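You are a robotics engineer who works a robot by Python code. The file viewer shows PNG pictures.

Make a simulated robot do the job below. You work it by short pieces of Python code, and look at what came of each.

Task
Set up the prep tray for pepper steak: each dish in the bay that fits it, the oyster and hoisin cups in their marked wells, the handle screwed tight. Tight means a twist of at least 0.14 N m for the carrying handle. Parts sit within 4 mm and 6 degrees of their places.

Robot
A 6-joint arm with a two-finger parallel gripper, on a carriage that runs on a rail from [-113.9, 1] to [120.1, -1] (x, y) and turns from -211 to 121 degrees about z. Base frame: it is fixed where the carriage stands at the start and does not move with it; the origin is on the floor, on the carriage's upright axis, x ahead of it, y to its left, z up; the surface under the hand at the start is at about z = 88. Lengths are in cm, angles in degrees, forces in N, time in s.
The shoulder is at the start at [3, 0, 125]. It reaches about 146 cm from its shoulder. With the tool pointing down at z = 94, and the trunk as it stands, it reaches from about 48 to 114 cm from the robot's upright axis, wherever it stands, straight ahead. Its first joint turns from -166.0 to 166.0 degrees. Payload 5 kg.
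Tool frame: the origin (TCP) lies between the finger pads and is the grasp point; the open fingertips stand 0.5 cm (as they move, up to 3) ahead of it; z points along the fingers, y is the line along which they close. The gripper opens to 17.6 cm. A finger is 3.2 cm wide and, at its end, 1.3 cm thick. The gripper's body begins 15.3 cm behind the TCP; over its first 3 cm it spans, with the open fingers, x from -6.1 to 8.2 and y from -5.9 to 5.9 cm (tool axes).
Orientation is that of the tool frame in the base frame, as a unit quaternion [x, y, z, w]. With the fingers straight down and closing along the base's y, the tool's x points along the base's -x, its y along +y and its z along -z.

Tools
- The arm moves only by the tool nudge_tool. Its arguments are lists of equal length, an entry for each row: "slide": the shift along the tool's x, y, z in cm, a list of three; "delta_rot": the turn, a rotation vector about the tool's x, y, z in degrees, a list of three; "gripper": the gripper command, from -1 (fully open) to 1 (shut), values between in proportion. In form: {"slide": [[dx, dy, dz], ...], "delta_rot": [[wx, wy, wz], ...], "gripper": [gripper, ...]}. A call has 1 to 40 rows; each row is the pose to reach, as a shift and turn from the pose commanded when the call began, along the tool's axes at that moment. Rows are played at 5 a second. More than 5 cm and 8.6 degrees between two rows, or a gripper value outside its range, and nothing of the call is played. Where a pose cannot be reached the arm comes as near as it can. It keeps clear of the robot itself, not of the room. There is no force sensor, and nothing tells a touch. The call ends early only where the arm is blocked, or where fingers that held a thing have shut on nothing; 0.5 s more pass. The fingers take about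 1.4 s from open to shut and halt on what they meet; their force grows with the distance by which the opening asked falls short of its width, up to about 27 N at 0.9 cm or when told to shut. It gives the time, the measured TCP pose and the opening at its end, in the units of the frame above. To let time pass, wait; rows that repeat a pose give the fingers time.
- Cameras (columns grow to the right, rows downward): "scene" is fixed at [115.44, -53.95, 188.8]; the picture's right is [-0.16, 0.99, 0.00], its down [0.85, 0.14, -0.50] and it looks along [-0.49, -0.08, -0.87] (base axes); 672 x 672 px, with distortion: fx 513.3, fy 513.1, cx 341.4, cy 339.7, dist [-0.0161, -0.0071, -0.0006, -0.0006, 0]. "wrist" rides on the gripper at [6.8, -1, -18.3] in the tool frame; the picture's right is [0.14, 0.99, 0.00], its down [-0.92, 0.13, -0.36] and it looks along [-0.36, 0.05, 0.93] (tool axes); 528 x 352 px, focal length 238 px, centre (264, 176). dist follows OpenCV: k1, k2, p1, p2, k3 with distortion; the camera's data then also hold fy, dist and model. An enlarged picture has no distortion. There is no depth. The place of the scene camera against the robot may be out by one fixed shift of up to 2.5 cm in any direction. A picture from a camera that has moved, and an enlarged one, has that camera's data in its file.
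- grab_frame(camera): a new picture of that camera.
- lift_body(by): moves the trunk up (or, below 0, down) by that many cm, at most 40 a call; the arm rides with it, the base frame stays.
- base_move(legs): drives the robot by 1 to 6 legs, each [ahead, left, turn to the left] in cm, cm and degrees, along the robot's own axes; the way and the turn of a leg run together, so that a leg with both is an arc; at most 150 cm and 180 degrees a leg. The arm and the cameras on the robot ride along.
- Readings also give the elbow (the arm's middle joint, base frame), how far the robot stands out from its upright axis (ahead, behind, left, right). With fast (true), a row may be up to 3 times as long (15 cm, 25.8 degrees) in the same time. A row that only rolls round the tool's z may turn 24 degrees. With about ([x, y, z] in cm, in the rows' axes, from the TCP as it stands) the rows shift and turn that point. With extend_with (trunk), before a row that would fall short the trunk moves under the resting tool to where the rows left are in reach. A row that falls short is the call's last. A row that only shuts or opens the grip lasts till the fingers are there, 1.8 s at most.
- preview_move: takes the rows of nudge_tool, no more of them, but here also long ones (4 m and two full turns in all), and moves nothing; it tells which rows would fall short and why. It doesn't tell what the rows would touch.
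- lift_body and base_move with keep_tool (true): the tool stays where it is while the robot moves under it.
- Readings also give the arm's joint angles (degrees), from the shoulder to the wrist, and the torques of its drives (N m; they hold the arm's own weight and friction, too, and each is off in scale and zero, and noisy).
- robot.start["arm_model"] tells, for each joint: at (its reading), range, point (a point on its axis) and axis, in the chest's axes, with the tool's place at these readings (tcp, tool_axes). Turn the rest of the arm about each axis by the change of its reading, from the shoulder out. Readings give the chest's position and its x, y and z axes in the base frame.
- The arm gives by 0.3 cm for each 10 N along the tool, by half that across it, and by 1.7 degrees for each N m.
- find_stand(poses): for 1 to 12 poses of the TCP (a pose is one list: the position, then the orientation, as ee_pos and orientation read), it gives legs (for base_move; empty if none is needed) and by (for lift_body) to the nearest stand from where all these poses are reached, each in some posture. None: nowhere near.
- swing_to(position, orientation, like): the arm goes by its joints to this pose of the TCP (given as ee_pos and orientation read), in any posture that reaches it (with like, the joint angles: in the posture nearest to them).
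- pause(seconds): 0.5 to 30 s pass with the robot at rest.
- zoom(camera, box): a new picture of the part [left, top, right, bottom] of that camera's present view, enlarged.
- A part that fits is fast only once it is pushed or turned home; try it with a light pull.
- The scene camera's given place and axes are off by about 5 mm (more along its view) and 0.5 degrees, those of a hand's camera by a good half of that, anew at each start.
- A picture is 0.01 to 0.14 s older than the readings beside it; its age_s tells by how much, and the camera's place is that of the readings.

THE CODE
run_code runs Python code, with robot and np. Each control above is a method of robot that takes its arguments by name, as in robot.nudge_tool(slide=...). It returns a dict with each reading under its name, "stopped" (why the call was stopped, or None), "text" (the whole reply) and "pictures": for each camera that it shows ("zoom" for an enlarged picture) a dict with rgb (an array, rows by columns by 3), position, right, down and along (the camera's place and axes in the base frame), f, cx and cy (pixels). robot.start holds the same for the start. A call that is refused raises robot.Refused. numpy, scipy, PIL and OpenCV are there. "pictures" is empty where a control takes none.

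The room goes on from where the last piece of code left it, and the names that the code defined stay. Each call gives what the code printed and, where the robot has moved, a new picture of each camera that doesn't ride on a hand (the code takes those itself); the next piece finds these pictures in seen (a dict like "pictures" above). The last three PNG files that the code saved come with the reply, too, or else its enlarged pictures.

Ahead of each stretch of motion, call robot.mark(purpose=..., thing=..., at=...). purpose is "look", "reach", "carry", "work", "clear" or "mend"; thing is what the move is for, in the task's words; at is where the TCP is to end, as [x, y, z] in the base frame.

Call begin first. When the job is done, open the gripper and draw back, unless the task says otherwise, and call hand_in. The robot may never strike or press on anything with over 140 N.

Request:
begin()

```text
The code runs in /workdir/runs/start0.
time_s: 0.0
ee_pos: [3.66, -65.58, 117.45]
orientation: [0.0, 1.0, 0.0, 0.001]
opening: 17.62
joint angles: [89.4, 24.0, 0.0, 113.8, 0.0, 42.2, -89.4]
joint torques: [1.09, -50.04, 1.27, -17.05, -0.23, 0.0, -0.14]
elbow: [3.13, -30.55, 182.63]
trunk travel left (down, up): [-21.7, 13.3]
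robot x, y, heading: [0.09, -0.05, -0.3]
stands out: [143.2, 137.0, 34.9, 77.5]
chest position: [0.03, 0.01, 124.97]
chest axes: [[1.0, 0.0, 0.0], [0.0, 1.0, 0.0], [0.0, 0.0, 1.0]]
at 0 s; pictures: scene
```

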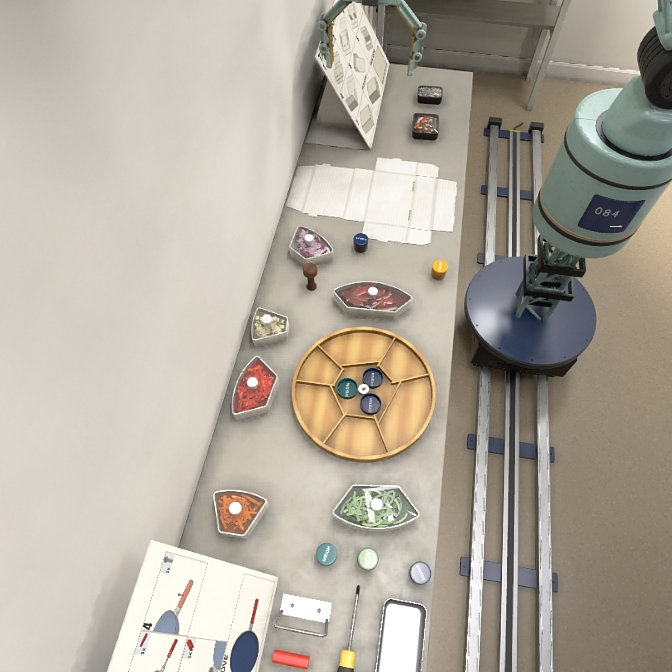

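```python
print(robot.start.keys())
for k,v in robot.start.items():
    if k not in('pictures',): print(k, v)
from PIL import Image
def save(p,name):
    Image.fromarray(p['rgb']).save(name)
z1=robot.zoom(camera='scene',box=[280,310,448,478])['pictures']
print({k:(v if k!='rgb' else v.shape) for k,v in z1['zoom'].items()})
print({k:(v if k!='rgb' else v.shape) for k,v in robot.start['pictures']['scene'].items()})
save(z1['zoom'],'z1.png')
w=robot.grab_frame(camera='wrist')['pictures']['wrist']
print({k:(v if k!='rgb' else v.shape) for k,v in w.items()})
save(w,'w.png')
z2=robot.zoom(camera='scene',box=[210,200,470,460])['pictures']
save(z2['zoom'],'z2.png')
```

```text
dict_keys(['stopped', 'text', 'time_s', 'ee_pos', 'orientation', 'opening', 'joint angles', 'joint torques', 'elbow', 'trunk travel left (down, up)', 'robot x, y, heading', 'stands out', 'chest position', 'chest axes', 'pictures', 'arm_model'])
stopped None
text time_s: 0.0
ee_pos: [3.66, -65.58, 117.45]
orientation: [0.0, 1.0, 0.0, 0.001]
opening: 17.62
joint angles: [89.4, 24.0, 0.0, 113.8, 0.0, 42.2, -89.4]
joint torques: [1.09, -50.04, 1.27, -17.05, -0.23, 0.0, -0.14]
elbow: [3.13, -30.55, 182.63]
trunk travel left (down, up): [-21.7, 13.3]
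robot x, y, heading: [0.09, -0.05, -0.3]
stands out: [143.2, 137.0, 34.9, 77.5]
chest position: [0.03, 0.01, 124.97]
chest axes: [[1.0, 0.0, 0.0], [0.0, 1.0, 0.0], [0.0, 0.0, 1.0]]
time_s 0.0
ee_pos [3.66, -65.58, 117.45]
orientation [0.0, 1.0, 0.0, 0.001]
opening 17.62
joint angles [89.4, 24.0, 0.0, 113.8, 0.0, 42.2, -89.4]
joint torques [1.09, -50.04, 1.27, -17.05, -0.23, 0.0, -0.14]
elbow [3.13, -30.55, 182.63]
trunk travel left (down, up) [-21.7, 13.3]
robot x, y, heading [0.09, -0.05, -0.3]
stands out [143.2, 137.0, 34.9, 77.5]
chest position [0.03, 0.01, 124.97]
chest axes [[1.0, 0.0, 0.0], [0.0, 1.0, 0.0], [0.0, 0.0, 1.0]]
arm_model {'at': [89.36, 23.99, 0.0, 113.77, -0.01, 42.24, -89.36], 'range': [[-164.0, 164.0], [-84.0, 118.0], [0.0, 0.0], [2.0, 147.0], [-164.0, 164.0], [-115.0, 115.0], [-172.0, 172.0]], 'point': [[3.0, 0.0, -17.8], [3.0, 0.0, 0.0], [3.09, -7.92, 17.8], [3.34, -30.52, 57.52], [3.49, -43.97, 49.4], [3.73, -65.47, 25.72], [3.73, -65.47, 18.72]], 'axis': [[0.0, 0.0, -1.0], [0.9999, 0.0112, 0.0], [0.0, 0.0, 0.0], [0.9999, 0.0112, 0.0], [0.0075, -0.6722, -0.7403], [0.9999, 0.0113, -0.0001], [-0.0001, 0.0, -1.0]], 'slides': [False, False, False, False, False, False, False], 'tcp': [3.73, -65.47, -7.58], 'tool_axes': [[-1.0, -0.0001, 0.0001], [-0.0001, 1.0, 0.0], [-0.0001, 0.0, -1.0]]}
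{'position': array([115.44, -53.95, 188.8 ]), 'right': array([-0.1628,  0.9867,  0.    ]), 'down': array([ 0.8549,  0.1411, -0.4992]), 'along': array([-0.4926, -0.0813, -0.8665]), 'f': 2047.1, 'cx': 245.3, 'cy': 118.6, 'age_s': 0.023, 'rgb': (672, 672, 3)}
{'position': array([115.44, -53.95, 188.8 ]), 'right': array([-0.1628,  0.9867,  0.    ]), 'down': array([ 0.8549,  0.1411, -0.4992]), 'along': array([-0.4926, -0.0813, -0.8665]), 'f': 513.3, 'cx': 341.4, 'cy': 339.7, 'fy': 513.1, 'dist': array([-0.0161, -0.0071, -0.0006, -0.0006,  0.    ]), 'model': 'radial', 'age_s': 0.023, 'rgb': (672, 672, 3)}
{'position': array([ -3.23, -66.52, 135.72]), 'right': array([-1.391e-01,  9.903e-01, -4.000e-04]), 'down': array([0.9231, 0.1299, 0.362 ]), 'along': array([ 0.3586,  0.05  , -0.9321]), 'f': 238.3, 'cx': 264.0, 'cy': 176.0, 'age_s': 0.024, 'rgb': (352, 528, 3)}
at 0 s; pictures: z1.png, w.png, z2.png
```

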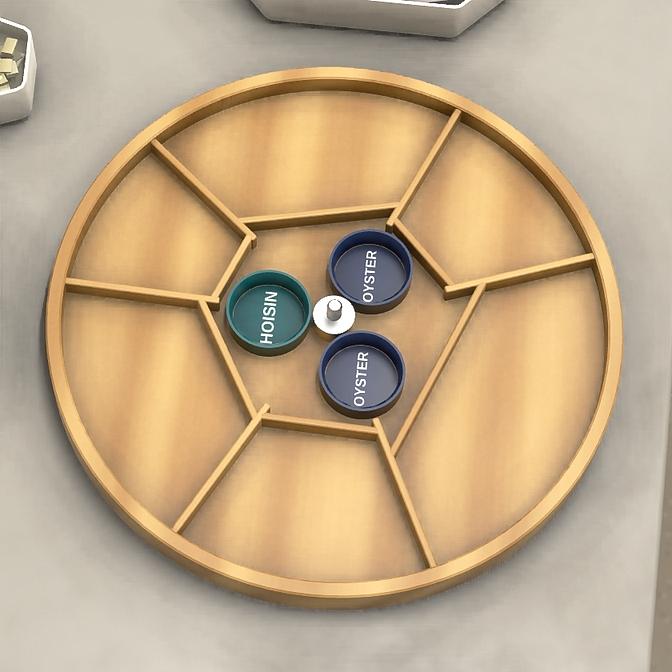

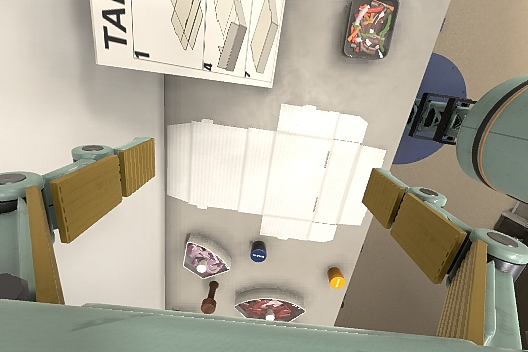

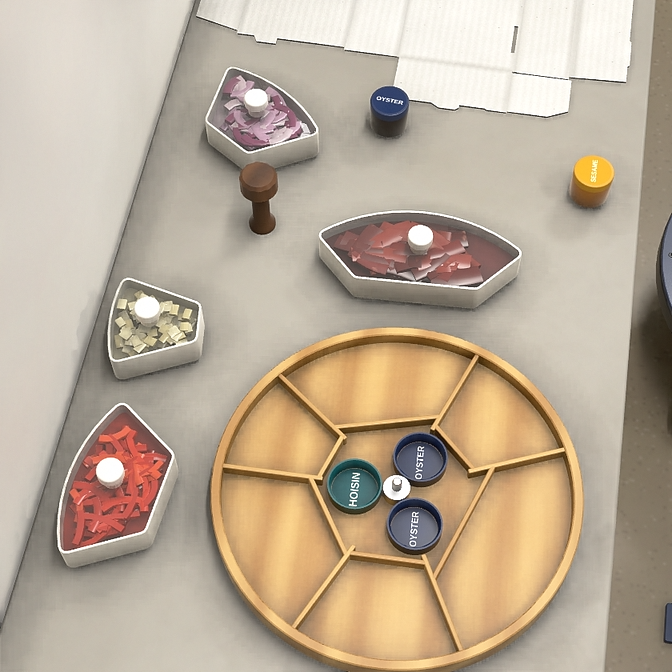

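```python
Z={}
def zoom(name,box,cam='scene'):
    p=robot.zoom(camera=cam,box=box)['pictures']['zoom']
    Z[name]=p; save(p,name+'.png'); return p
zoom('a',[300,470,440,610])
zoom('b',[190,440,330,580])
zoom('c',[270,210,382,322])
Z['tray']=z1['zoom']
```

```text
at 0 s; pictures: a.png, b.png, c.png
```

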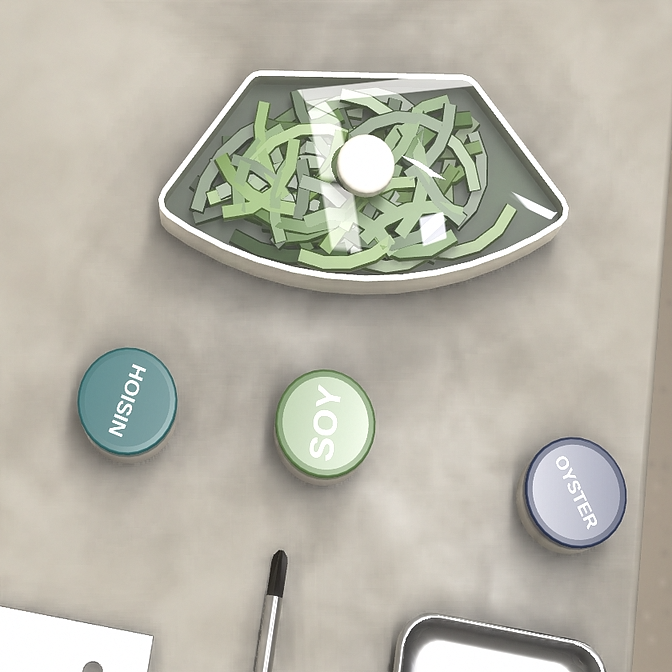

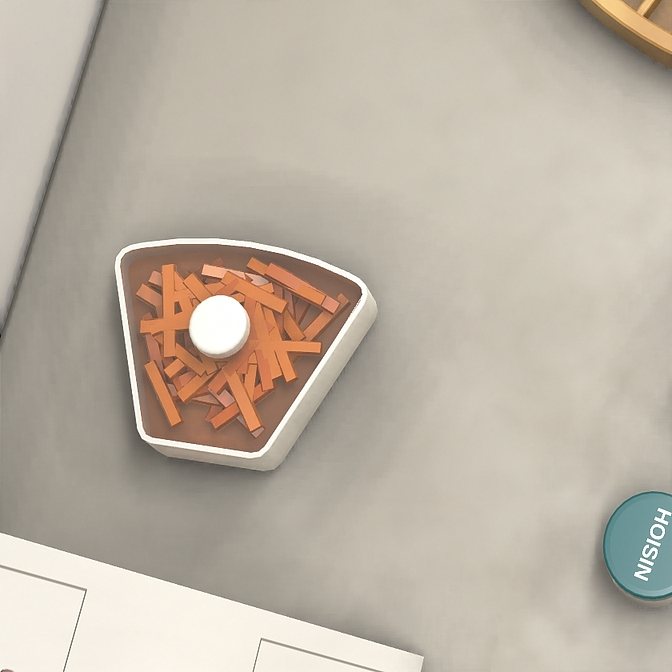

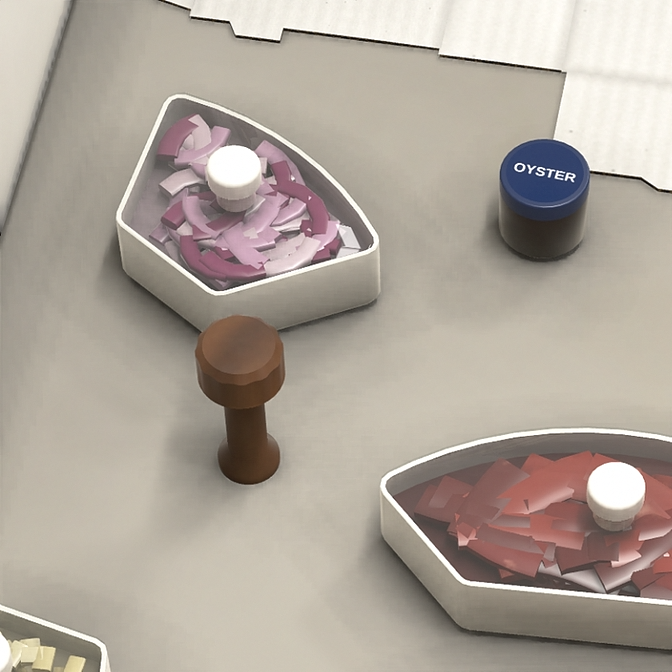

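```python
zoom('d',[318,245,430,357])
zoom('e',[200,300,325,425])
zoom('f',[308,334,420,446])
```

```text
at 0 s; pictures: d.png, e.png, f.png
```

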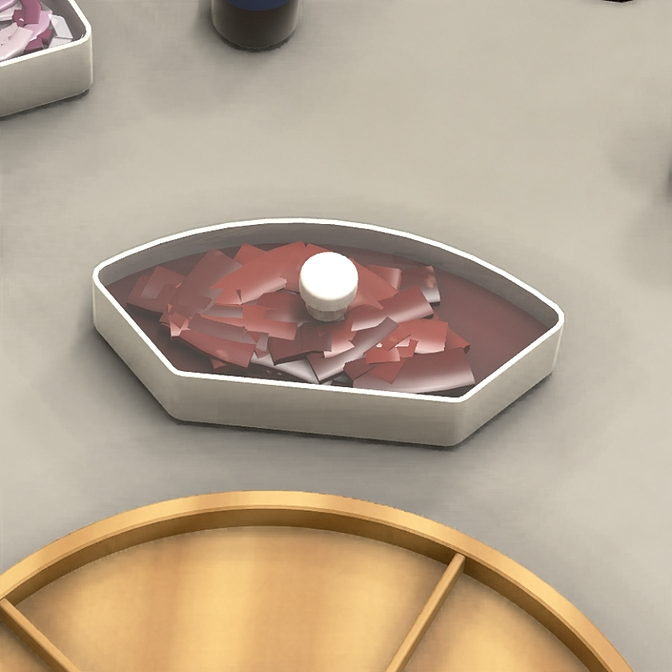

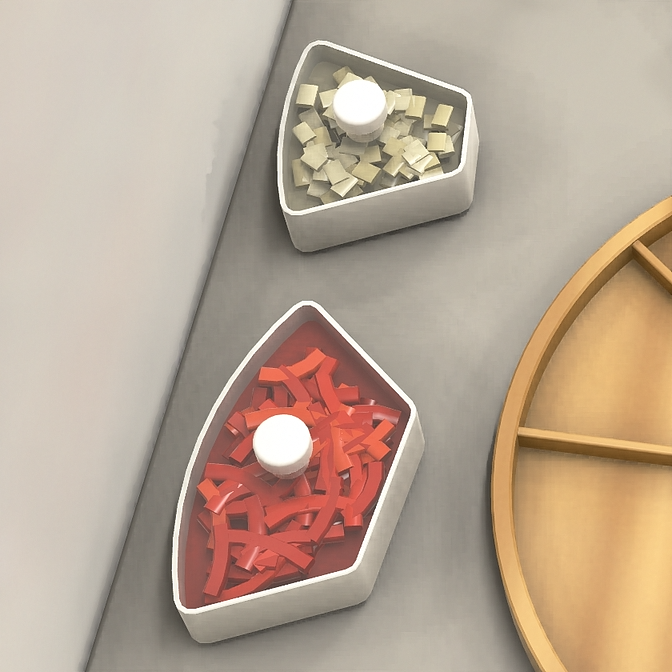

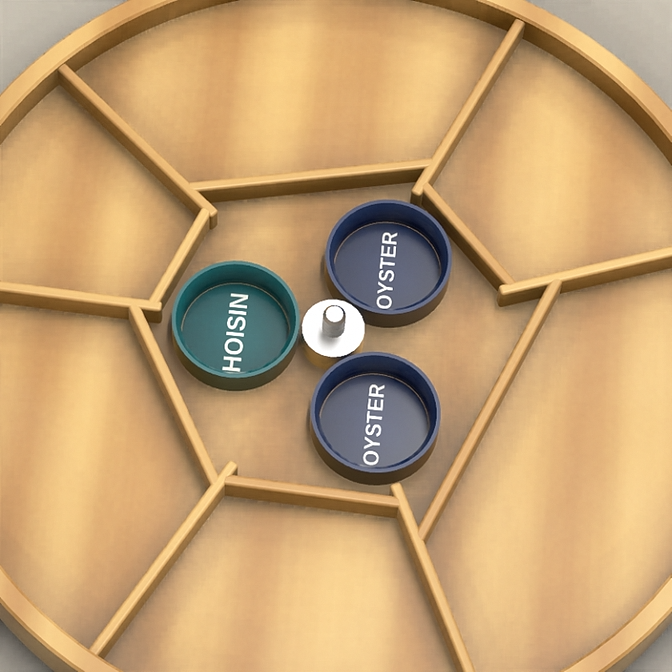

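```python
p=zoom('w1',[175,225,275,325],'wrist');print({k:(v if k!='rgb' else v.shape) for k,v in p.items()})
zoom('w2',[230,225,360,325],'wrist')
zoom('g',[330,180,470,320])
```

```text
{'position': array([ -3.23, -66.52, 135.72]), 'right': array([-1.391e-01,  9.903e-01, -4.000e-04]), 'down': array([0.9231, 0.1299, 0.362 ]), 'along': array([ 0.3586,  0.05  , -0.9321]), 'f': 838.7, 'cx': 401.3, 'cy': -172.5, 'age_s': 0.024, 'rgb': (352, 528, 3)}
at 0 s; pictures: w1.png, w2.png, g.png
```

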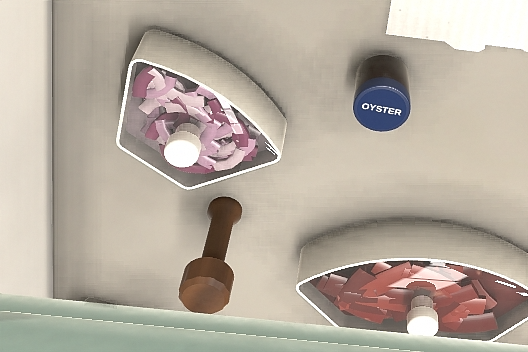

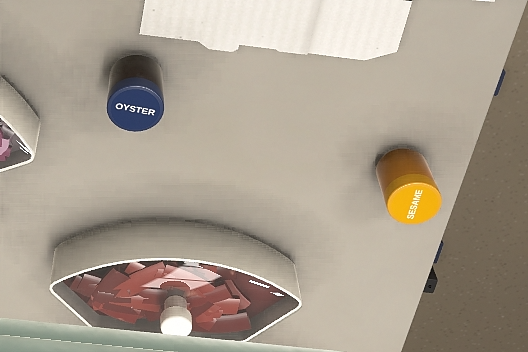

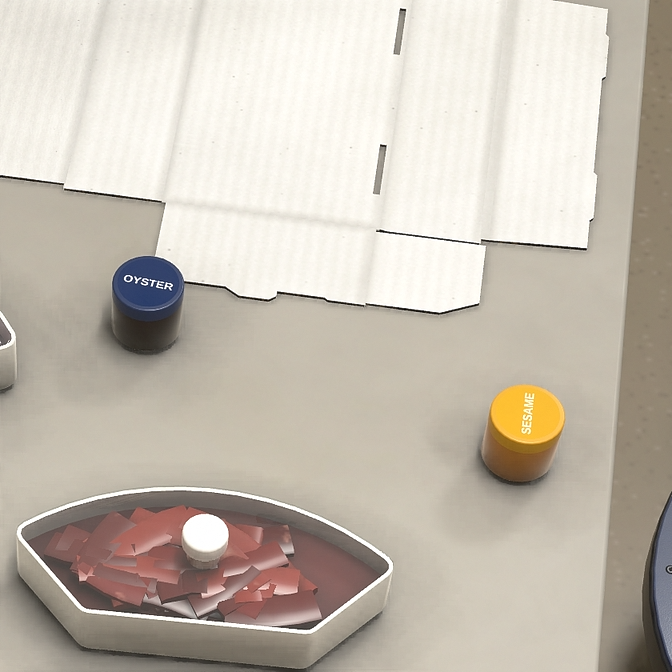

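```python
import cv2
from scipy.spatial.transform import Rotation as Rot
np.set_printoptions(precision=2,suppress=True,linewidth=150)
def ray(p,u,v):
    d=p['along']+p['right']*(u-p['cx'])/p['f']+p['down']*(v-p['cy'])/p.get('fy',p['f'])
    return np.array(p['position'],float),d/np.linalg.norm(d)
def onz(p,u,v,z,sh=np.zeros(3)):
    o,d=ray(p,u,v);o=o+sh
    return o+d*(z-o[2])/d[2]
def proj(p,X,sh=np.zeros(3)):
    X=np.asarray(X,float)-(p['position']+sh)
    x=X@p['right']/(X@p['along']);y=X@p['down']/(X@p['along'])
    if 'dist' in p:
        k1,k2,p1,p2,k3=p['dist'];r2=x*x+y*y;c=1+k1*r2+k2*r2**2+k3*r2**3
        x,y=x*c+2*p1*x*y+p2*(r2+2*x*x),y*c+p1*(r2+2*y*y)+2*p2*x*y
    return np.stack([p['cx']+p['f']*x,p['cy']+p.get('fy',p['f'])*y],-1)
def tri(rays):
    A=np.zeros((3,3));b=np.zeros(3)
    for o,d in rays:
        M=np.eye(3)-np.outer(d,d);A+=M;b+=M@o
    X=np.linalg.solve(A,b)
    return X,[ (np.eye(3)-np.outer(d,d))@(X-o) for o,d in rays]
prs=[('onion knob',('c',234,167),('w1',182,151)),
('oyster',('c',545,171),('w1',381,109)),
('handle',('c',240,345),('w1',204,295)),
('beef knob',('c',616,487),('w1',422,326)),
('onion c1',('c',218,293),('w1',187,188)),
('onion c2',('c',119,217),('w1',118,143)),
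('box corner',('g',480,304),('w2',398,53)),
('box corner2',('g',441,313),('w2',366,60)),
]
for n,a,b in prs:
    X,r=tri([ray(Z[a[0]],*a[1:]),ray(Z[b[0]],*b[1:])]);print(n,X,r[0])
zoom('h',[310,0,440,130])
def ortho(p,x0,x1,y0,y1,z,s=10,sh=np.zeros(3)):
    xs=np.arange(x0,x1,1/s);ys=np.arange(y0,y1,1/s)
    Y,X=np.meshgrid(ys,xs)
    uv=proj(p,np.stack([X,Y,np.full_like(X,z)],-1),sh).astype(np.float32)
    return cv2.remap(p['rgb'],uv[...,0],uv[...,1],cv2.INTER_CUBIC)
Image.fromarray(ortho(robot.start['pictures']['scene'],0,130,-105,-25,91,7)).save('o.png')
```

```text
onion knob [ 35.57 -74.85  94.81] [-0.    0.12 -0.03]
oyster [ 32.17 -62.87  93.01] [-0.    0.01 -0.  ]
handle [ 45.51 -72.57  96.45] [-0.    0.11 -0.02]
beef knob [ 48.45 -57.87  94.73] [-0.    0.02  0.  ]
onion c1 [ 40.42 -74.7   92.89] [-0.    0.06 -0.01]
onion c2 [ 37.3  -79.32  92.91] [ 0.    0.12 -0.03]
box corner [ 28.01 -45.93  89.67] [ 0.02 -0.07 -0.02]
box corner2 [ 28.89 -47.87  89.61] [ 0.01 -0.06 -0.01]
at 0 s; pictures: h.png, o.png
```

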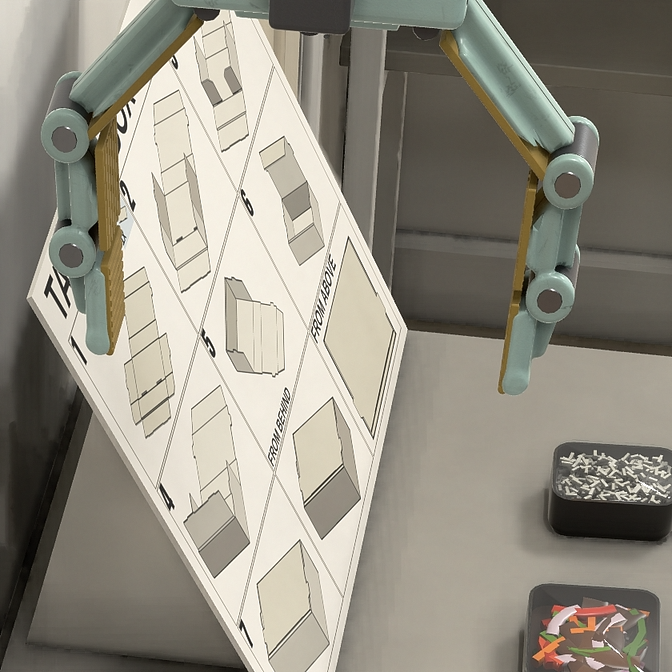

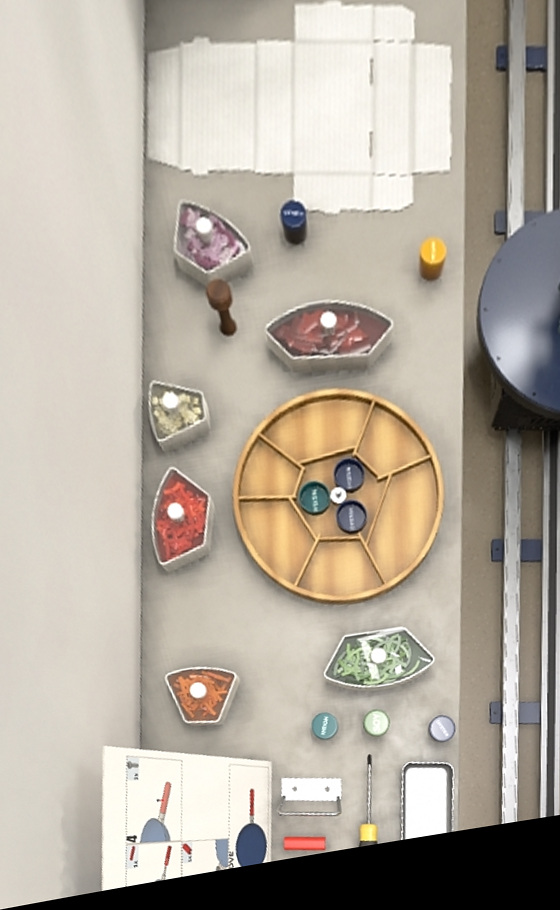

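```python
h=Z['h']
for X in [(5.26,-65.58-8.81,116.95),(2.06,-65.58-8.81,116.95),(5.26,-65.58+8.81,116.95),(2.06,-65.58+8.81,116.95)]:
    print(X,proj(h,X))
print(h['f'],h['cx'],h['cy'])
zoom('h1',[270,20,382,132])
zoom('w3',[0,0,264,176],'wrist')
zoom('h2',[90,470,292,672])
```

```text
(5.26, -74.39, 116.95) [114.06 390.12]
(2.06, -74.39, 116.95) [126.03 348.4 ]
(5.26, -56.769999999999996, 116.95) [501.14 429.02]
(2.06, -56.769999999999996, 116.95) [508.1  386.27]
2603.7 163.2 1738.5
at 0 s; pictures: h1.png, w3.png, h2.png
```

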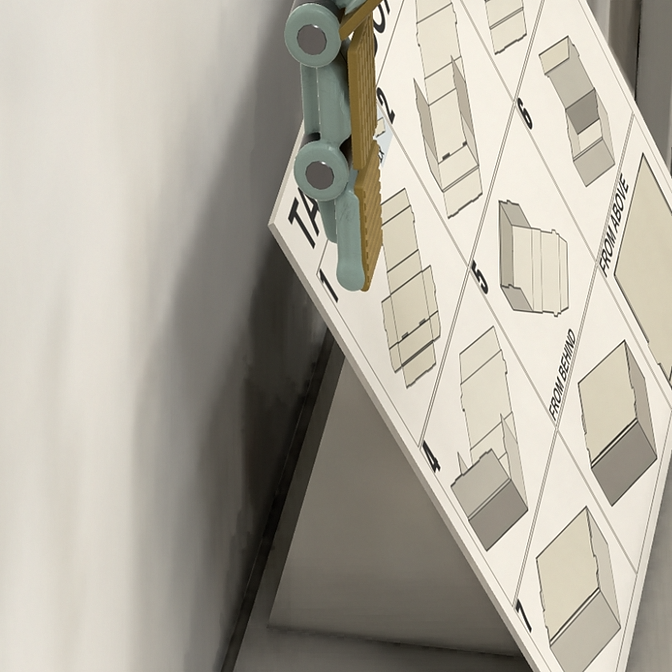

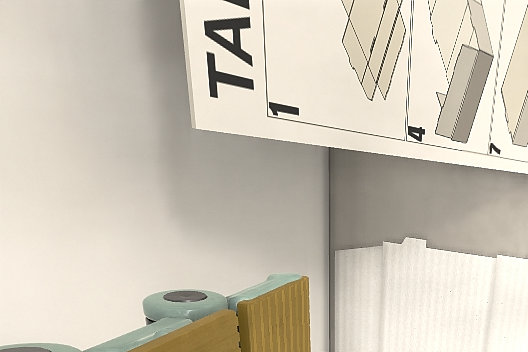

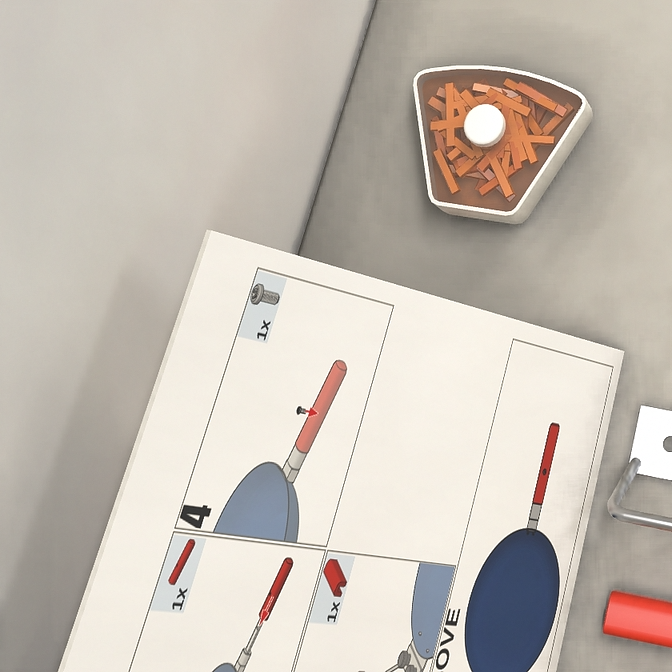

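```python
X,r=tri([ray(Z['h1'],268,223),ray(Z['w3'],191,128)]);print('board top corner',X,r[0])
for nm,u,v in [('e',293,0),('e',85,672),('b',105,0),('b',0,338),('c',72,0),('c',0,232),('h2',300,255)]:
    print(nm,onz(Z[nm],u,v,89.5))
for u,v in [(330,150),(330,340)]: print('w',onz(Z['w3'],u,v,88),onz(Z['w3'],u,v,89.5))
dishes={'onion':('c',(234,167)),'beef':('d',(329,277)),'garlic':('e',(359,104)),'red':('e',(282,441)),'green':('a',(366,162)),'carrot':('b',(219,325))}
tiles=[]
for n,(pn,uv) in dishes.items():
    k=onz(Z[pn],*uv,94.8);print(n,k)
    tiles.append(ortho(Z[pn],k[0]-10,k[0]+10,k[1]-10,k[1]+10,92.9,20))
Image.fromarray(np.vstack([np.hstack(tiles[:3]),np.hstack(tiles[3:])])).save('o.png')
Image.fromarray(ortho(Z['tray'],54,88,-74,-40,91.2,30)).save('o2.png')
```

```text
board top corner [ -2.85 -79.79 115.71] [ 0.04  0.25 -0.16]
e [ 51.72 -85.07  89.5 ]
e [ 83.   -85.27  89.5 ]
b [ 86.21 -85.3   89.5 ]
b [100.23 -85.4   89.5 ]
c [ 22.87 -84.98  89.5 ]
c [ 36.08 -85.06  89.5 ]
h2 [106.85 -85.28  89.5 ]
w [ -2.13 -84.83  88.  ] [ -2.16 -84.26  89.5 ]
w [ 16.71 -85.02  88.  ] [ 16.08 -84.44  89.5 ]
onion [ 35.55 -74.97  94.8 ]
beef [ 48.5  -57.86  94.8 ]
garlic [ 59.62 -79.54  94.8 ]
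red [ 74.68 -78.88  94.8 ]
green [ 94.44 -51.04  94.8 ]
carrot [ 99.25 -75.79  94.8 ]
Traceback (most recent call last):
  File "code7", line 10, in <module>
    Image.fromarray(np.vstack([np.hstack(tiles[:3]),np.hstack(tiles[3:])])).save('o.png')
                               ~~~~~~~~~^^^^^^^^^^^
ValueError: all the input array dimensions except for the concatenation axis must match exactly, but along dimension 0, the array at index 0 has size 400 and the array at index 2 has size 401
at 0 s; pictures: none, as the robot has not moved
```

```python
def ortho(p,x0,x1,y0,y1,z,s=10,sh=np.zeros(3)):
    xs=x0+np.arange(round((x1-x0)*s))/s;ys=y0+np.arange(round((y1-y0)*s))/s
    Y,X=np.meshgrid(ys,xs)
    uv=proj(p,np.stack([X,Y,np.full_like(X,z)],-1),sh).astype(np.float32)
    return cv2.remap(p['rgb'],uv[...,0],uv[...,1],cv2.INTER_CUBIC)
tiles=[];K0={}
for n,(pn,uv) in dishes.items():
    k=onz(Z[pn],*uv,94.8);K0[n]=k
    tiles.append(ortho(Z[pn],k[0]-10,k[0]+10,k[1]-10,k[1]+10,92.9,20))
Image.fromarray(np.vstack([np.hstack(tiles[:3]),np.hstack(tiles[3:])])).save('o.png')
Image.fromarray(ortho(Z['tray'],54,88,-74,-40,91.2,30)).save('o2.png')
```

```text
at 0 s; pictures: o.png, o2.png
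```

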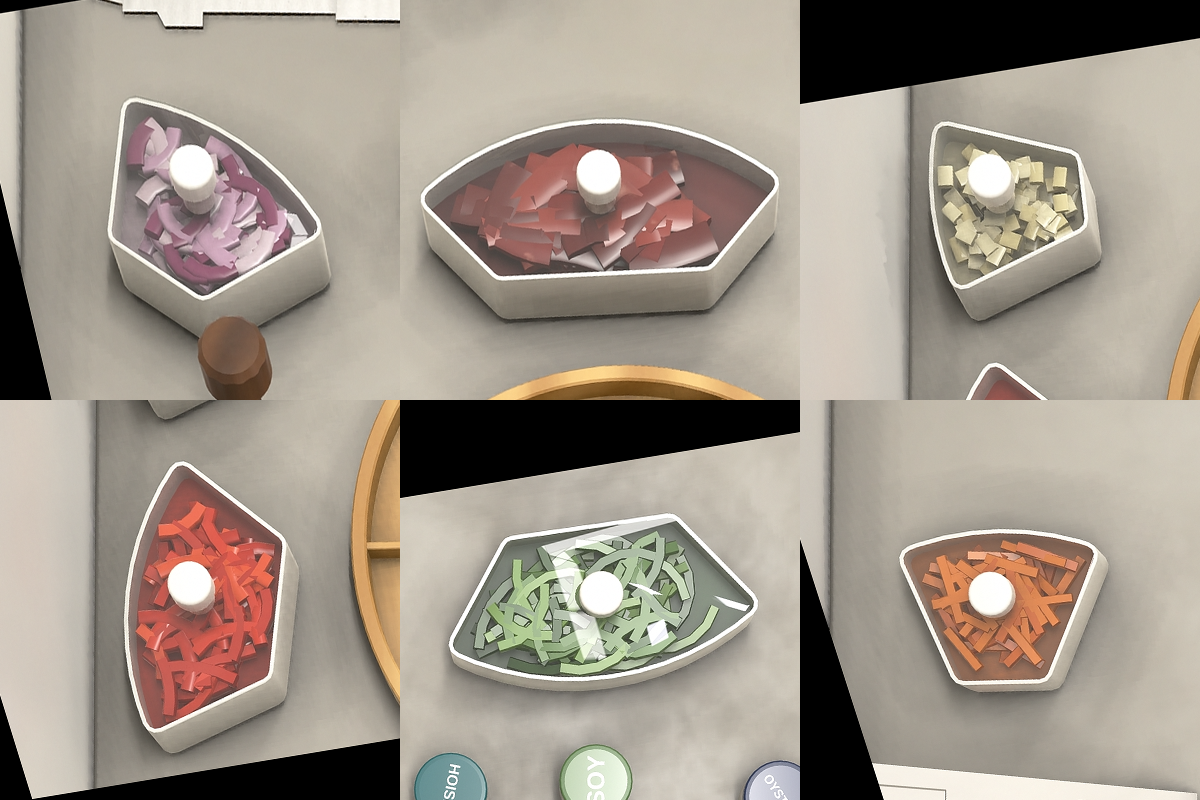

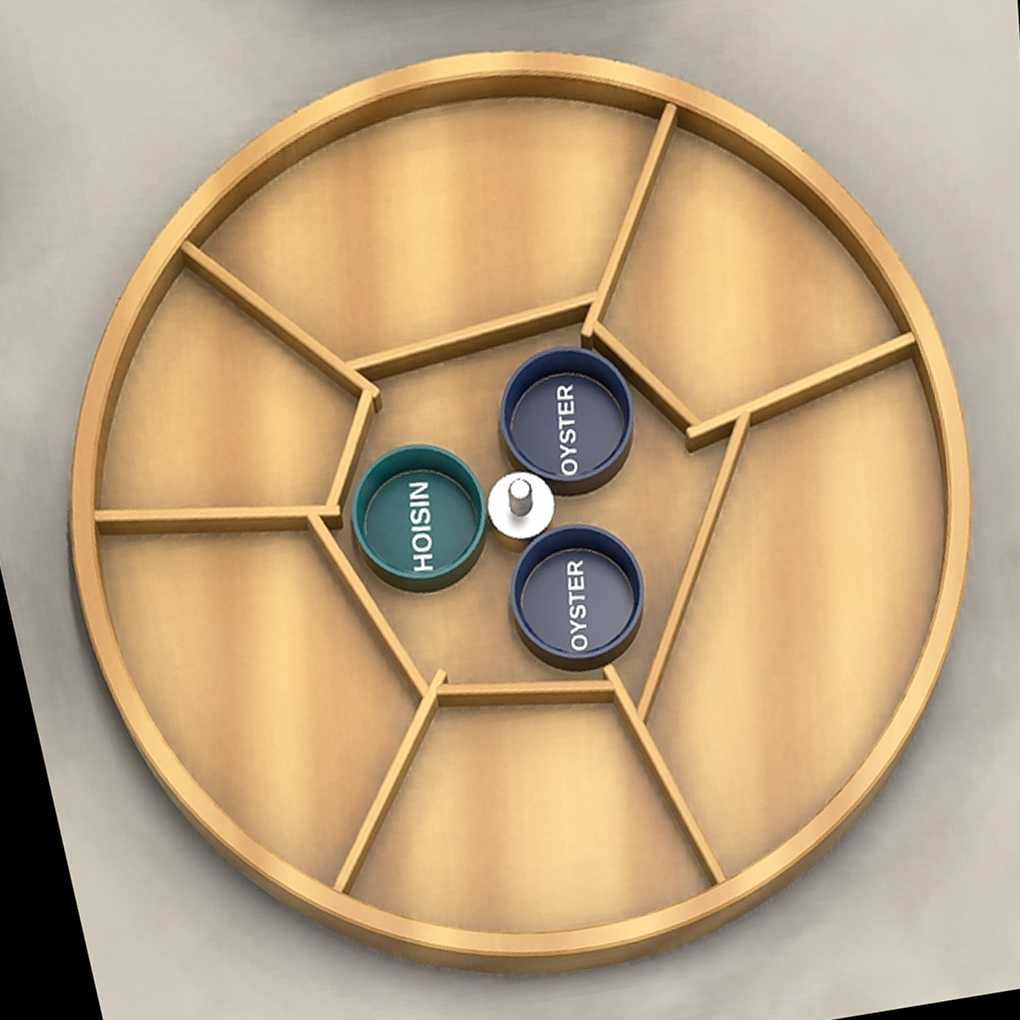

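```python
from scipy.optimize import least_squares
from scipy.ndimage import map_coordinates, gaussian_filter1d
D2R=np.pi/180
def R2(a): a=a*D2R; return np.array([[np.cos(a),-np.sin(a)],[np.sin(a),np.cos(a)]])
def U(a): return np.array([np.cos(a*D2R),np.sin(a*D2R)])
def dish_pts(al,R,d,e,step=0.3,m=0.7):
    # local outline (origin tray centre, +x outward); returns pts, normals, segment ids
    P=[];N=[];S=[]
    a=al*D2R;u=np.array([np.cos(a),np.sin(a)]);n=np.array([-np.sin(a),np.cos(a)])
    t0=(d+e*n[0])/u[0];t1=np.sqrt(R*R-e*e)
    for sg,i in((1,0),(-1,1)):
        for t in np.arange(t0+m,t1-m,step):
            P.append((t*u-e*n)*[1,sg]);N.append(n*[1,sg]);S.append(i)
    w=(t0*u-e*n)[1]
    for y in np.arange(-w+m,w-m,step): P.append([d,y]);N.append([-1,0]);S.append(2)
    b=a-np.arcsin(e/R)-m/R
    for t in np.arange(-b,b,step/R): P.append([R*np.cos(t),R*np.sin(t)]);N.append([np.cos(t),np.sin(t)]);S.append(3)
    return np.array(P,float),np.array(N,float),np.array(S)
def dish_res(L,S,al,R,d,e):
    a=al*D2R;n=np.array([-np.sin(a),np.cos(a)])
    return np.select([S==0,S==1,S==2,S==3],[L@n+e,(L*[1,-1])@n+e,d-L[:,0],np.hypot(*L.T)-R])
def onzv(p,uv,z):
    uv=np.atleast_2d(uv)
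    d=p['along']+np.outer((uv[:,0]-p['cx'])/p['f'],p['right'])+np.outer((uv[:,1]-p['cy'])/p.get('fy',p['f']),p['down'])
    o=p['position'];return o+d*((z-o[2])/d[:,2])[:,None]
def gray(p,mode):
    a=p['rgb'].astype(float)
    return {'min':lambda:a.min(2),'mean':lambda:a.mean(2),'r':lambda:a[...,0],'b':lambda:a[...,2],'rb':lambda:a[...,0]-a[...,2]}[mode]()
def profiles(p,P3,N3,rng,mode,ds=0.01):
    s=np.arange(-rng,rng+1e-9,ds)
    X=P3[:,None,:]+s[None,:,None]*N3[:,None,:]
    T=np.cross(N3,[0,0,1.]);g=gray(p,mode);I=0
    for k in(-0.06,0,0.06):
        uv=proj(p,X+k*T[:,None,:]);I=I+map_coordinates(g,[uv[...,1],uv[...,0]],order=1,cval=np.nan)/3
    return s,I
def ridge(p,P3,N3,rng=0.5,w=(0.12,0.3),mode='min',thr=60,minI=0):
    s,I=profiles(p,P3,N3,rng,mode);G=gaussian_filter1d(I,2,axis=1,order=1)/0.01
    out=np.full(len(P3),np.nan)
    for i in range(len(P3)):
        if np.isnan(I[i]).any(): continue
        best=0
        for k in range(int(w[0]*100),int(w[1]*100)+1):
            sc=np.sqrt(np.clip(G[i,:-k],0,None)*np.clip(-G[i,k:],0,None))*(I[i,k//2:k//2+len(s)-k]>minI)
            j=sc.argmax()
            if sc[j]>best: best=sc[j];c=(s[j]+s[j+k])/2
        if best>thr: out[i]=c
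    ok=~np.isnan(out)
    return proj(p,P3[ok]+out[ok,None]*N3[ok]),ok
def z3(P,z): return np.c_[P,np.full(len(P),z)]
init={'onion':(145,26.6,6.7),'beef':(183,42.3,6.6),'garlic':(-83,19.5,6.5),'red':(-95,31.6,6.5),'green':(8,36.6,6.5),'carrot':(181,23.2,6.3)}
DF={}
for n,(pn,_) in dishes.items():
    th,al,d=init[n];c=K0[n][:2]-10.1*U(th);x=np.array([*c,th,al,13.8,d,0.55])
    for rng in(0.8,0.5,0.35,0.3):
        P,N,S=dish_pts(*x[3:]);Rm=R2(x[2])
        uv,ok=ridge(Z[pn],z3(P@Rm.T+x[:2],92.9),z3(N@Rm.T,0),rng,minI=215,thr=150)
        W=onzv(Z[pn],uv,92.9)[:,:2]
        f=lambda x:np.r_[dish_res((W-x[:2])@R2(x[2]),S[ok],*x[3:]),(x[6]-0.5)*1]
        r=least_squares(f,x,loss='cauchy',f_scale=0.03);x=r.x
    DF[n]=x
    print(n,x,ok.sum(),len(ok),'med res',np.median(abs(r.fun)).round(3),'knob local',(K0[n][:2]-x[:2])@R2(x[2]))
# tray
T0=np.array([54+503/30,-74+521/30,112.8,159.3,232.5,271.6,334.8,388.1, 5.7,5.9,5.9,5.9,6.2,5.9])
def tray_pts(x):
    c=x[:2];A=x[2:8];P=[];N=[];S=[]
    for i in range(6):
        for t in np.arange(8.6,13.5,0.25): P.append(c+t*U(A[i]));N.append(U(A[i]+90));S.append(i)
        a2=A[i+1] if i<5 else A[0]+360;m=(A[i]+a2)/2;w=x[8+i]*np.tan((a2-A[i])/2*D2R)-0.6
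        for t in np.arange(-w,w,0.25): P.append(c+x[8+i]*U(m)+t*U(m+90));N.append(U(m));S.append(6+i)
    return np.array(P),np.array(N),np.array(S)
def tray_res(W,S,x):
    A=x[2:8];M=(A+np.r_[A[1:],A[0]+360])/2
    ang=np.r_[A+90,M][S];off=np.r_[np.zeros(6),x[8:14]][S]
    return ((W-x[:2])*U(ang).T).sum(1)-off
x=T0.copy()
for rng in(0.5,0.35,0.3):
    P,N,S=tray_pts(x);uv,ok=ridge(Z['tray'],z3(P,91.2),z3(N,0),rng,w=(0.18,0.36),mode='mean',thr=60)
    W=onzv(Z['tray'],uv,91.2)[:,:2]
    r=least_squares(lambda x:tray_res(W,S[ok],x),x,loss='cauchy',f_scale=0.03);x=r.x
T0=x;print(x,ok.sum(),len(ok),np.median(abs(r.fun)));print('half angles',np.diff(np.r_[x[2:8],x[2]+360])/2)
def overlay(p,uvs,name,sc=1.5):
    im=cv2.resize(p['rgb'],None,fx=sc,fy=sc,interpolation=cv2.INTER_CUBIC)
    cols=[(255,0,0),(0,200,0),(0,0,255),(255,0,255),(0,255,255)]
    for k,uv in enumerate(uvs):
        for u,v in uv:
            if abs(u)<5000 and abs(v)<5000: cv2.circle(im,(int(round(((u+.5)*sc-.5)*16)),int(round(((v+.5)*sc-.5)*16))),20,cols[k%5],-1,cv2.LINE_AA,4)
    if name: Image.fromarray(im).save(name)
    return im
overlay(Z['tray'],[uv],'o.png');
```

```text
onion [ 44.44 -80.89 146.25  27.07  14.18   6.59   0.49] 90 90 med res 0.005 knob local [10.68  0.02]
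beef [ 58.46 -57.4  182.73  42.41  13.93   6.32   0.33] 123 123 med res 0.004 knob local [ 9.98 -0.02]
garlic [ 58.32 -68.75 -83.35  19.57  14.26   6.71   0.5 ] 73 73 med res 0.003 knob local [10.87  0.03]
red [ 75.78 -68.5  -96.05  31.64  14.1    6.56   0.49] 99 99 med res 0.004 knob local [10.44  0.  ]
green [ 84.34 -52.5    8.17  36.62  14.02   6.47   0.47] 110 110 med res 0.004 knob local [10.21  0.02]
carrot [109.98 -75.58 181.34  22.94  14.19   6.65   0.5 ] 81 81 med res 0.004 knob local [10.73 -0.05]
[ 70.87 -56.62 113.5  159.43 232.2  271.21 334.29 388.11   6.03   6.07   6.05   6.03   6.03   6.02] 265 265 0.004790212402501659
half angles [22.96 36.38 19.51 31.54 26.91 42.69]
at 0 s; pictures: o.png
```

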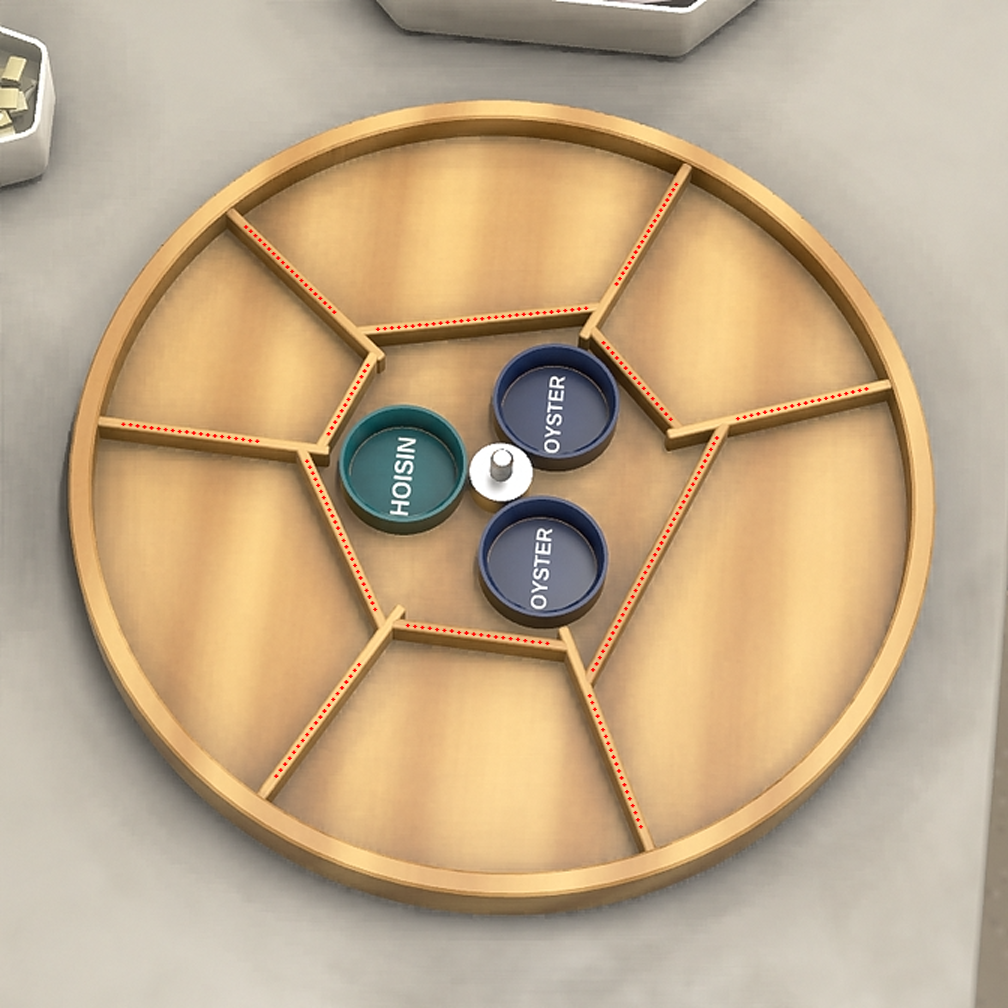

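```python
def Rtool(psi,lean=0,ldir=None):
    # psi: heading of tool x (camera side); lean: body leans toward heading ldir
    x=np.r_[U(psi),0];z=np.array([0,0,-1.]);R=Rot.from_matrix(np.c_[x,np.cross(z,x),z])
    if lean:
        ld=psi if ldir is None else ldir
        R=Rot.from_rotvec(np.r_[U(ld+90),0]*lean*D2R)*R
    return R
AM=robot.start['arm_model']
def fk(q,chest):
    R=np.array(AM['tool_axes']).T;p=np.array(AM['tcp'],float);pts=[np.array(a,float) for a in AM['point']]
    for i in range(6,-1,-1):
        r=Rot.from_rotvec(np.array(AM['axis'][i])*(q[i]-AM['at'][i])*D2R);o=np.array(AM['point'][i])
        p=o+r.apply(p-o);R=r.as_matrix()@R
        for j in range(i+1,7): pts[j]=o+r.apply(pts[j]-o)
    return p+chest,Rot.from_matrix(R),np.array(pts)+chest
def ik(p,R,chest,q0):
    def f(q):
        a,b,_=fk(q,chest);return np.r_[a-p,(b*R.inv()).as_rotvec()*30,q[2]]
    r=least_squares(f,q0);return r.x,abs(r.fun).max()
ch=np.array([32,-0.3,125.])
for p,psi,l in [((35.5,-75,95),180,0),((81.5,-56,96),35,0),((74,-47,96),68,0),((99,-76,95),125,10),((99,-76,106),125,10),((59.6,-79.5,95),90,15),((104,-42,94),90,0),((48,-58,95),180,0),((63,-49,96),80,10),((61,-59,96),195,0),((94,-51,95),7,0)]:
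    q,e=ik(np.array(p),Rtool(psi,l),ch,[60,30,0,100,0,45,120-psi]);print(p,psi,q.round(0),round(e,3))
robot.mark(purpose='reach',thing='onion dish',at=[35.7,-65.9,117.4])
r=robot.base_move(legs=[[32,0,0]]);print(r['text']);print(r['pictures'].keys())
w=robot.grab_frame(camera='wrist');print(w['text']);save(w['pictures']['wrist'],'w.png')
```

```text
(35.5, -75, 95) 180 [ 90.  45.  -0. 108.  -0.  28. -90.] 0.0
(81.5, -56, 96) 35 [ 50.  43.   0. 111.  -0.  26.  95.] 0.0
(74, -47, 96) 68 [ 50.  38.  -0. 126.  -0.  16.  62.] 0.0
(99, -76, 95) 125 [49. 56.  0. 78. -2. 36.  7.] 0.0
(99, -76, 106) 125 [49. 50. -0. 76. -1. 44.  6.] 0.0
(59.6, -79.5, 95) 90 [ 71.  46.   0. 108. -22.  13.  40.] 0.0
(104, -42, 94) 90 [31. 49. -0. 99. -0. 32. 59.] 0.0
(48, -58, 95) 180 [ 77.  38.   0. 128.  -0.  13. -77.] 0.0
(63, -49, 96) 80 [ 56.  36.  -0. 137. -93.   7. 136.] 0.0
(61, -59, 96) 195 [ 66.  39.  -0. 122.  -0.  19. -81.] 0.0
(94, -51, 95) 7 [ 41.  46.   0. 103.  -0.  30. 132.] 0.0
time_s: 2.3
ee_pos: [35.86, -65.73, 117.62]
orientation: [-0.001, 1.0, 0.0, 0.0]
opening: 17.62
joint angles: [89.3, 24.0, 0.0, 113.8, -0.1, 42.3, -89.3]
joint torques: [1.78, -50.49, 0.92, -14.8, -0.2, 0.13, -0.12]
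elbow: [35.13, -31.0, 182.51]
trunk travel left (down, up): [-21.7, 13.3]
robot x, y, heading: [32.15, -0.13, 0.4]
stands out: [111.2, 169.1, 34.9, 77.5]
chest position: [32.01, -0.14, 125.16]
chest axes: [[1.0, 0.0013, 0.0], [-0.0013, 1.0, -0.0002], [0.0, 0.0002, 1.0]]
dict_keys([])
taken
at 2 s; pictures: scene, w.png
```

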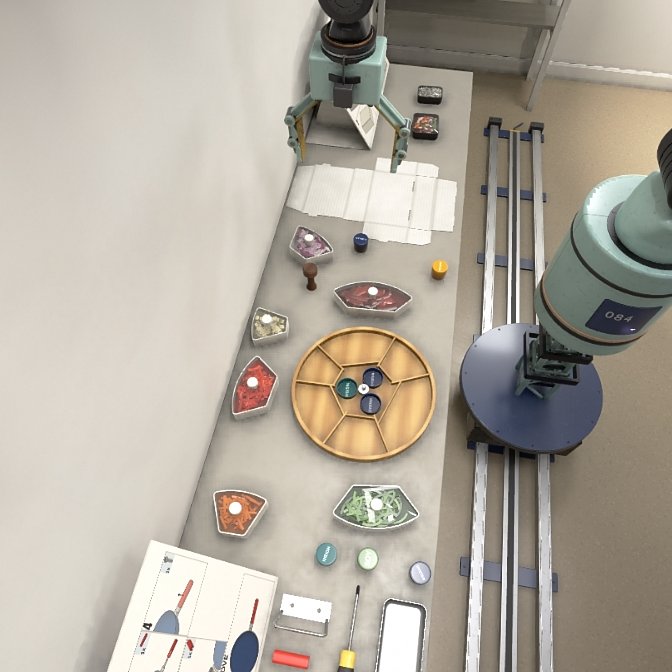

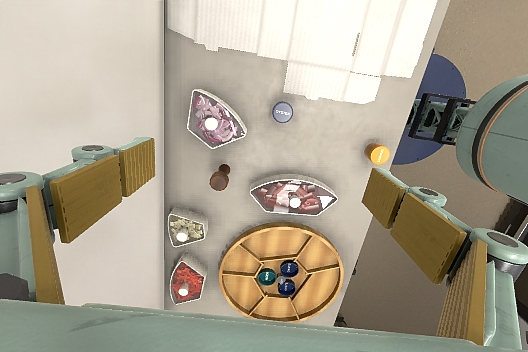

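```python
POSE={}
def setpose(r):
    global cur,pid
    cur=r;pid=len(POSE);POSE[pid]=r
setpose(robot.start)
for k,p in Z.items(): p['cam']='wrist' if k[0]=='w' else 'scene';p['pid']=0
setpose(r)
def zoom(name,box,cam='scene',sv=True):
    p=robot.zoom(camera=cam,box=[float(b) for b in box])['pictures']['zoom'];p['cam']=cam;p['pid']=pid
    Z[name]=p
    if sv: save(p,name+'.png')
    return p
zoom('w1_onion',[165,82,297,170],'wrist',0)
zoom('w1_beef',[205,150,337,238],'wrist',0)
zoom('w1_gr',[140,205,296,309],'wrist')
zoom('w1_tray',[203,220,359,324],'wrist')
zoom('s1_hand',[255,0,440,185])
for k in('w1','w1_tray'):
    p=Z[k];r_=POSE[p['pid']];R=Rot.from_quat(r_['orientation'])
    print(R.inv().apply(p['position']-r_['ee_pos']),np.round(R.inv().apply([p['right'],p['down'],p['along']]),4).tolist(),r_['orientation'],r_['ee_pos'],fk(r_['joint angles'],np.array(r_['chest position']))[0])
```

```text
[  6.85  -0.94 -18.28] [[0.1391, 0.9903, 0.0001], [-0.9238, 0.1299, -0.3602], [-0.3567, 0.05, 0.9328]] [0.0, 1.0, 0.0, 0.001] [3.66, -65.58, 117.45] [  3.72 -65.45 117.36]
[  6.85  -0.97 -18.03] [[0.1373, 0.9906, 0.0016], [-0.9234, 0.1285, -0.3618], [-0.3587, 0.0483, 0.9322]] [-0.001, 1.0, 0.0, 0.0] [35.86, -65.73, 117.62] [ 35.77 -65.54 117.55]
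at 2 s; pictures: w1_gr.png, w1_tray.png, s1_hand.png
```

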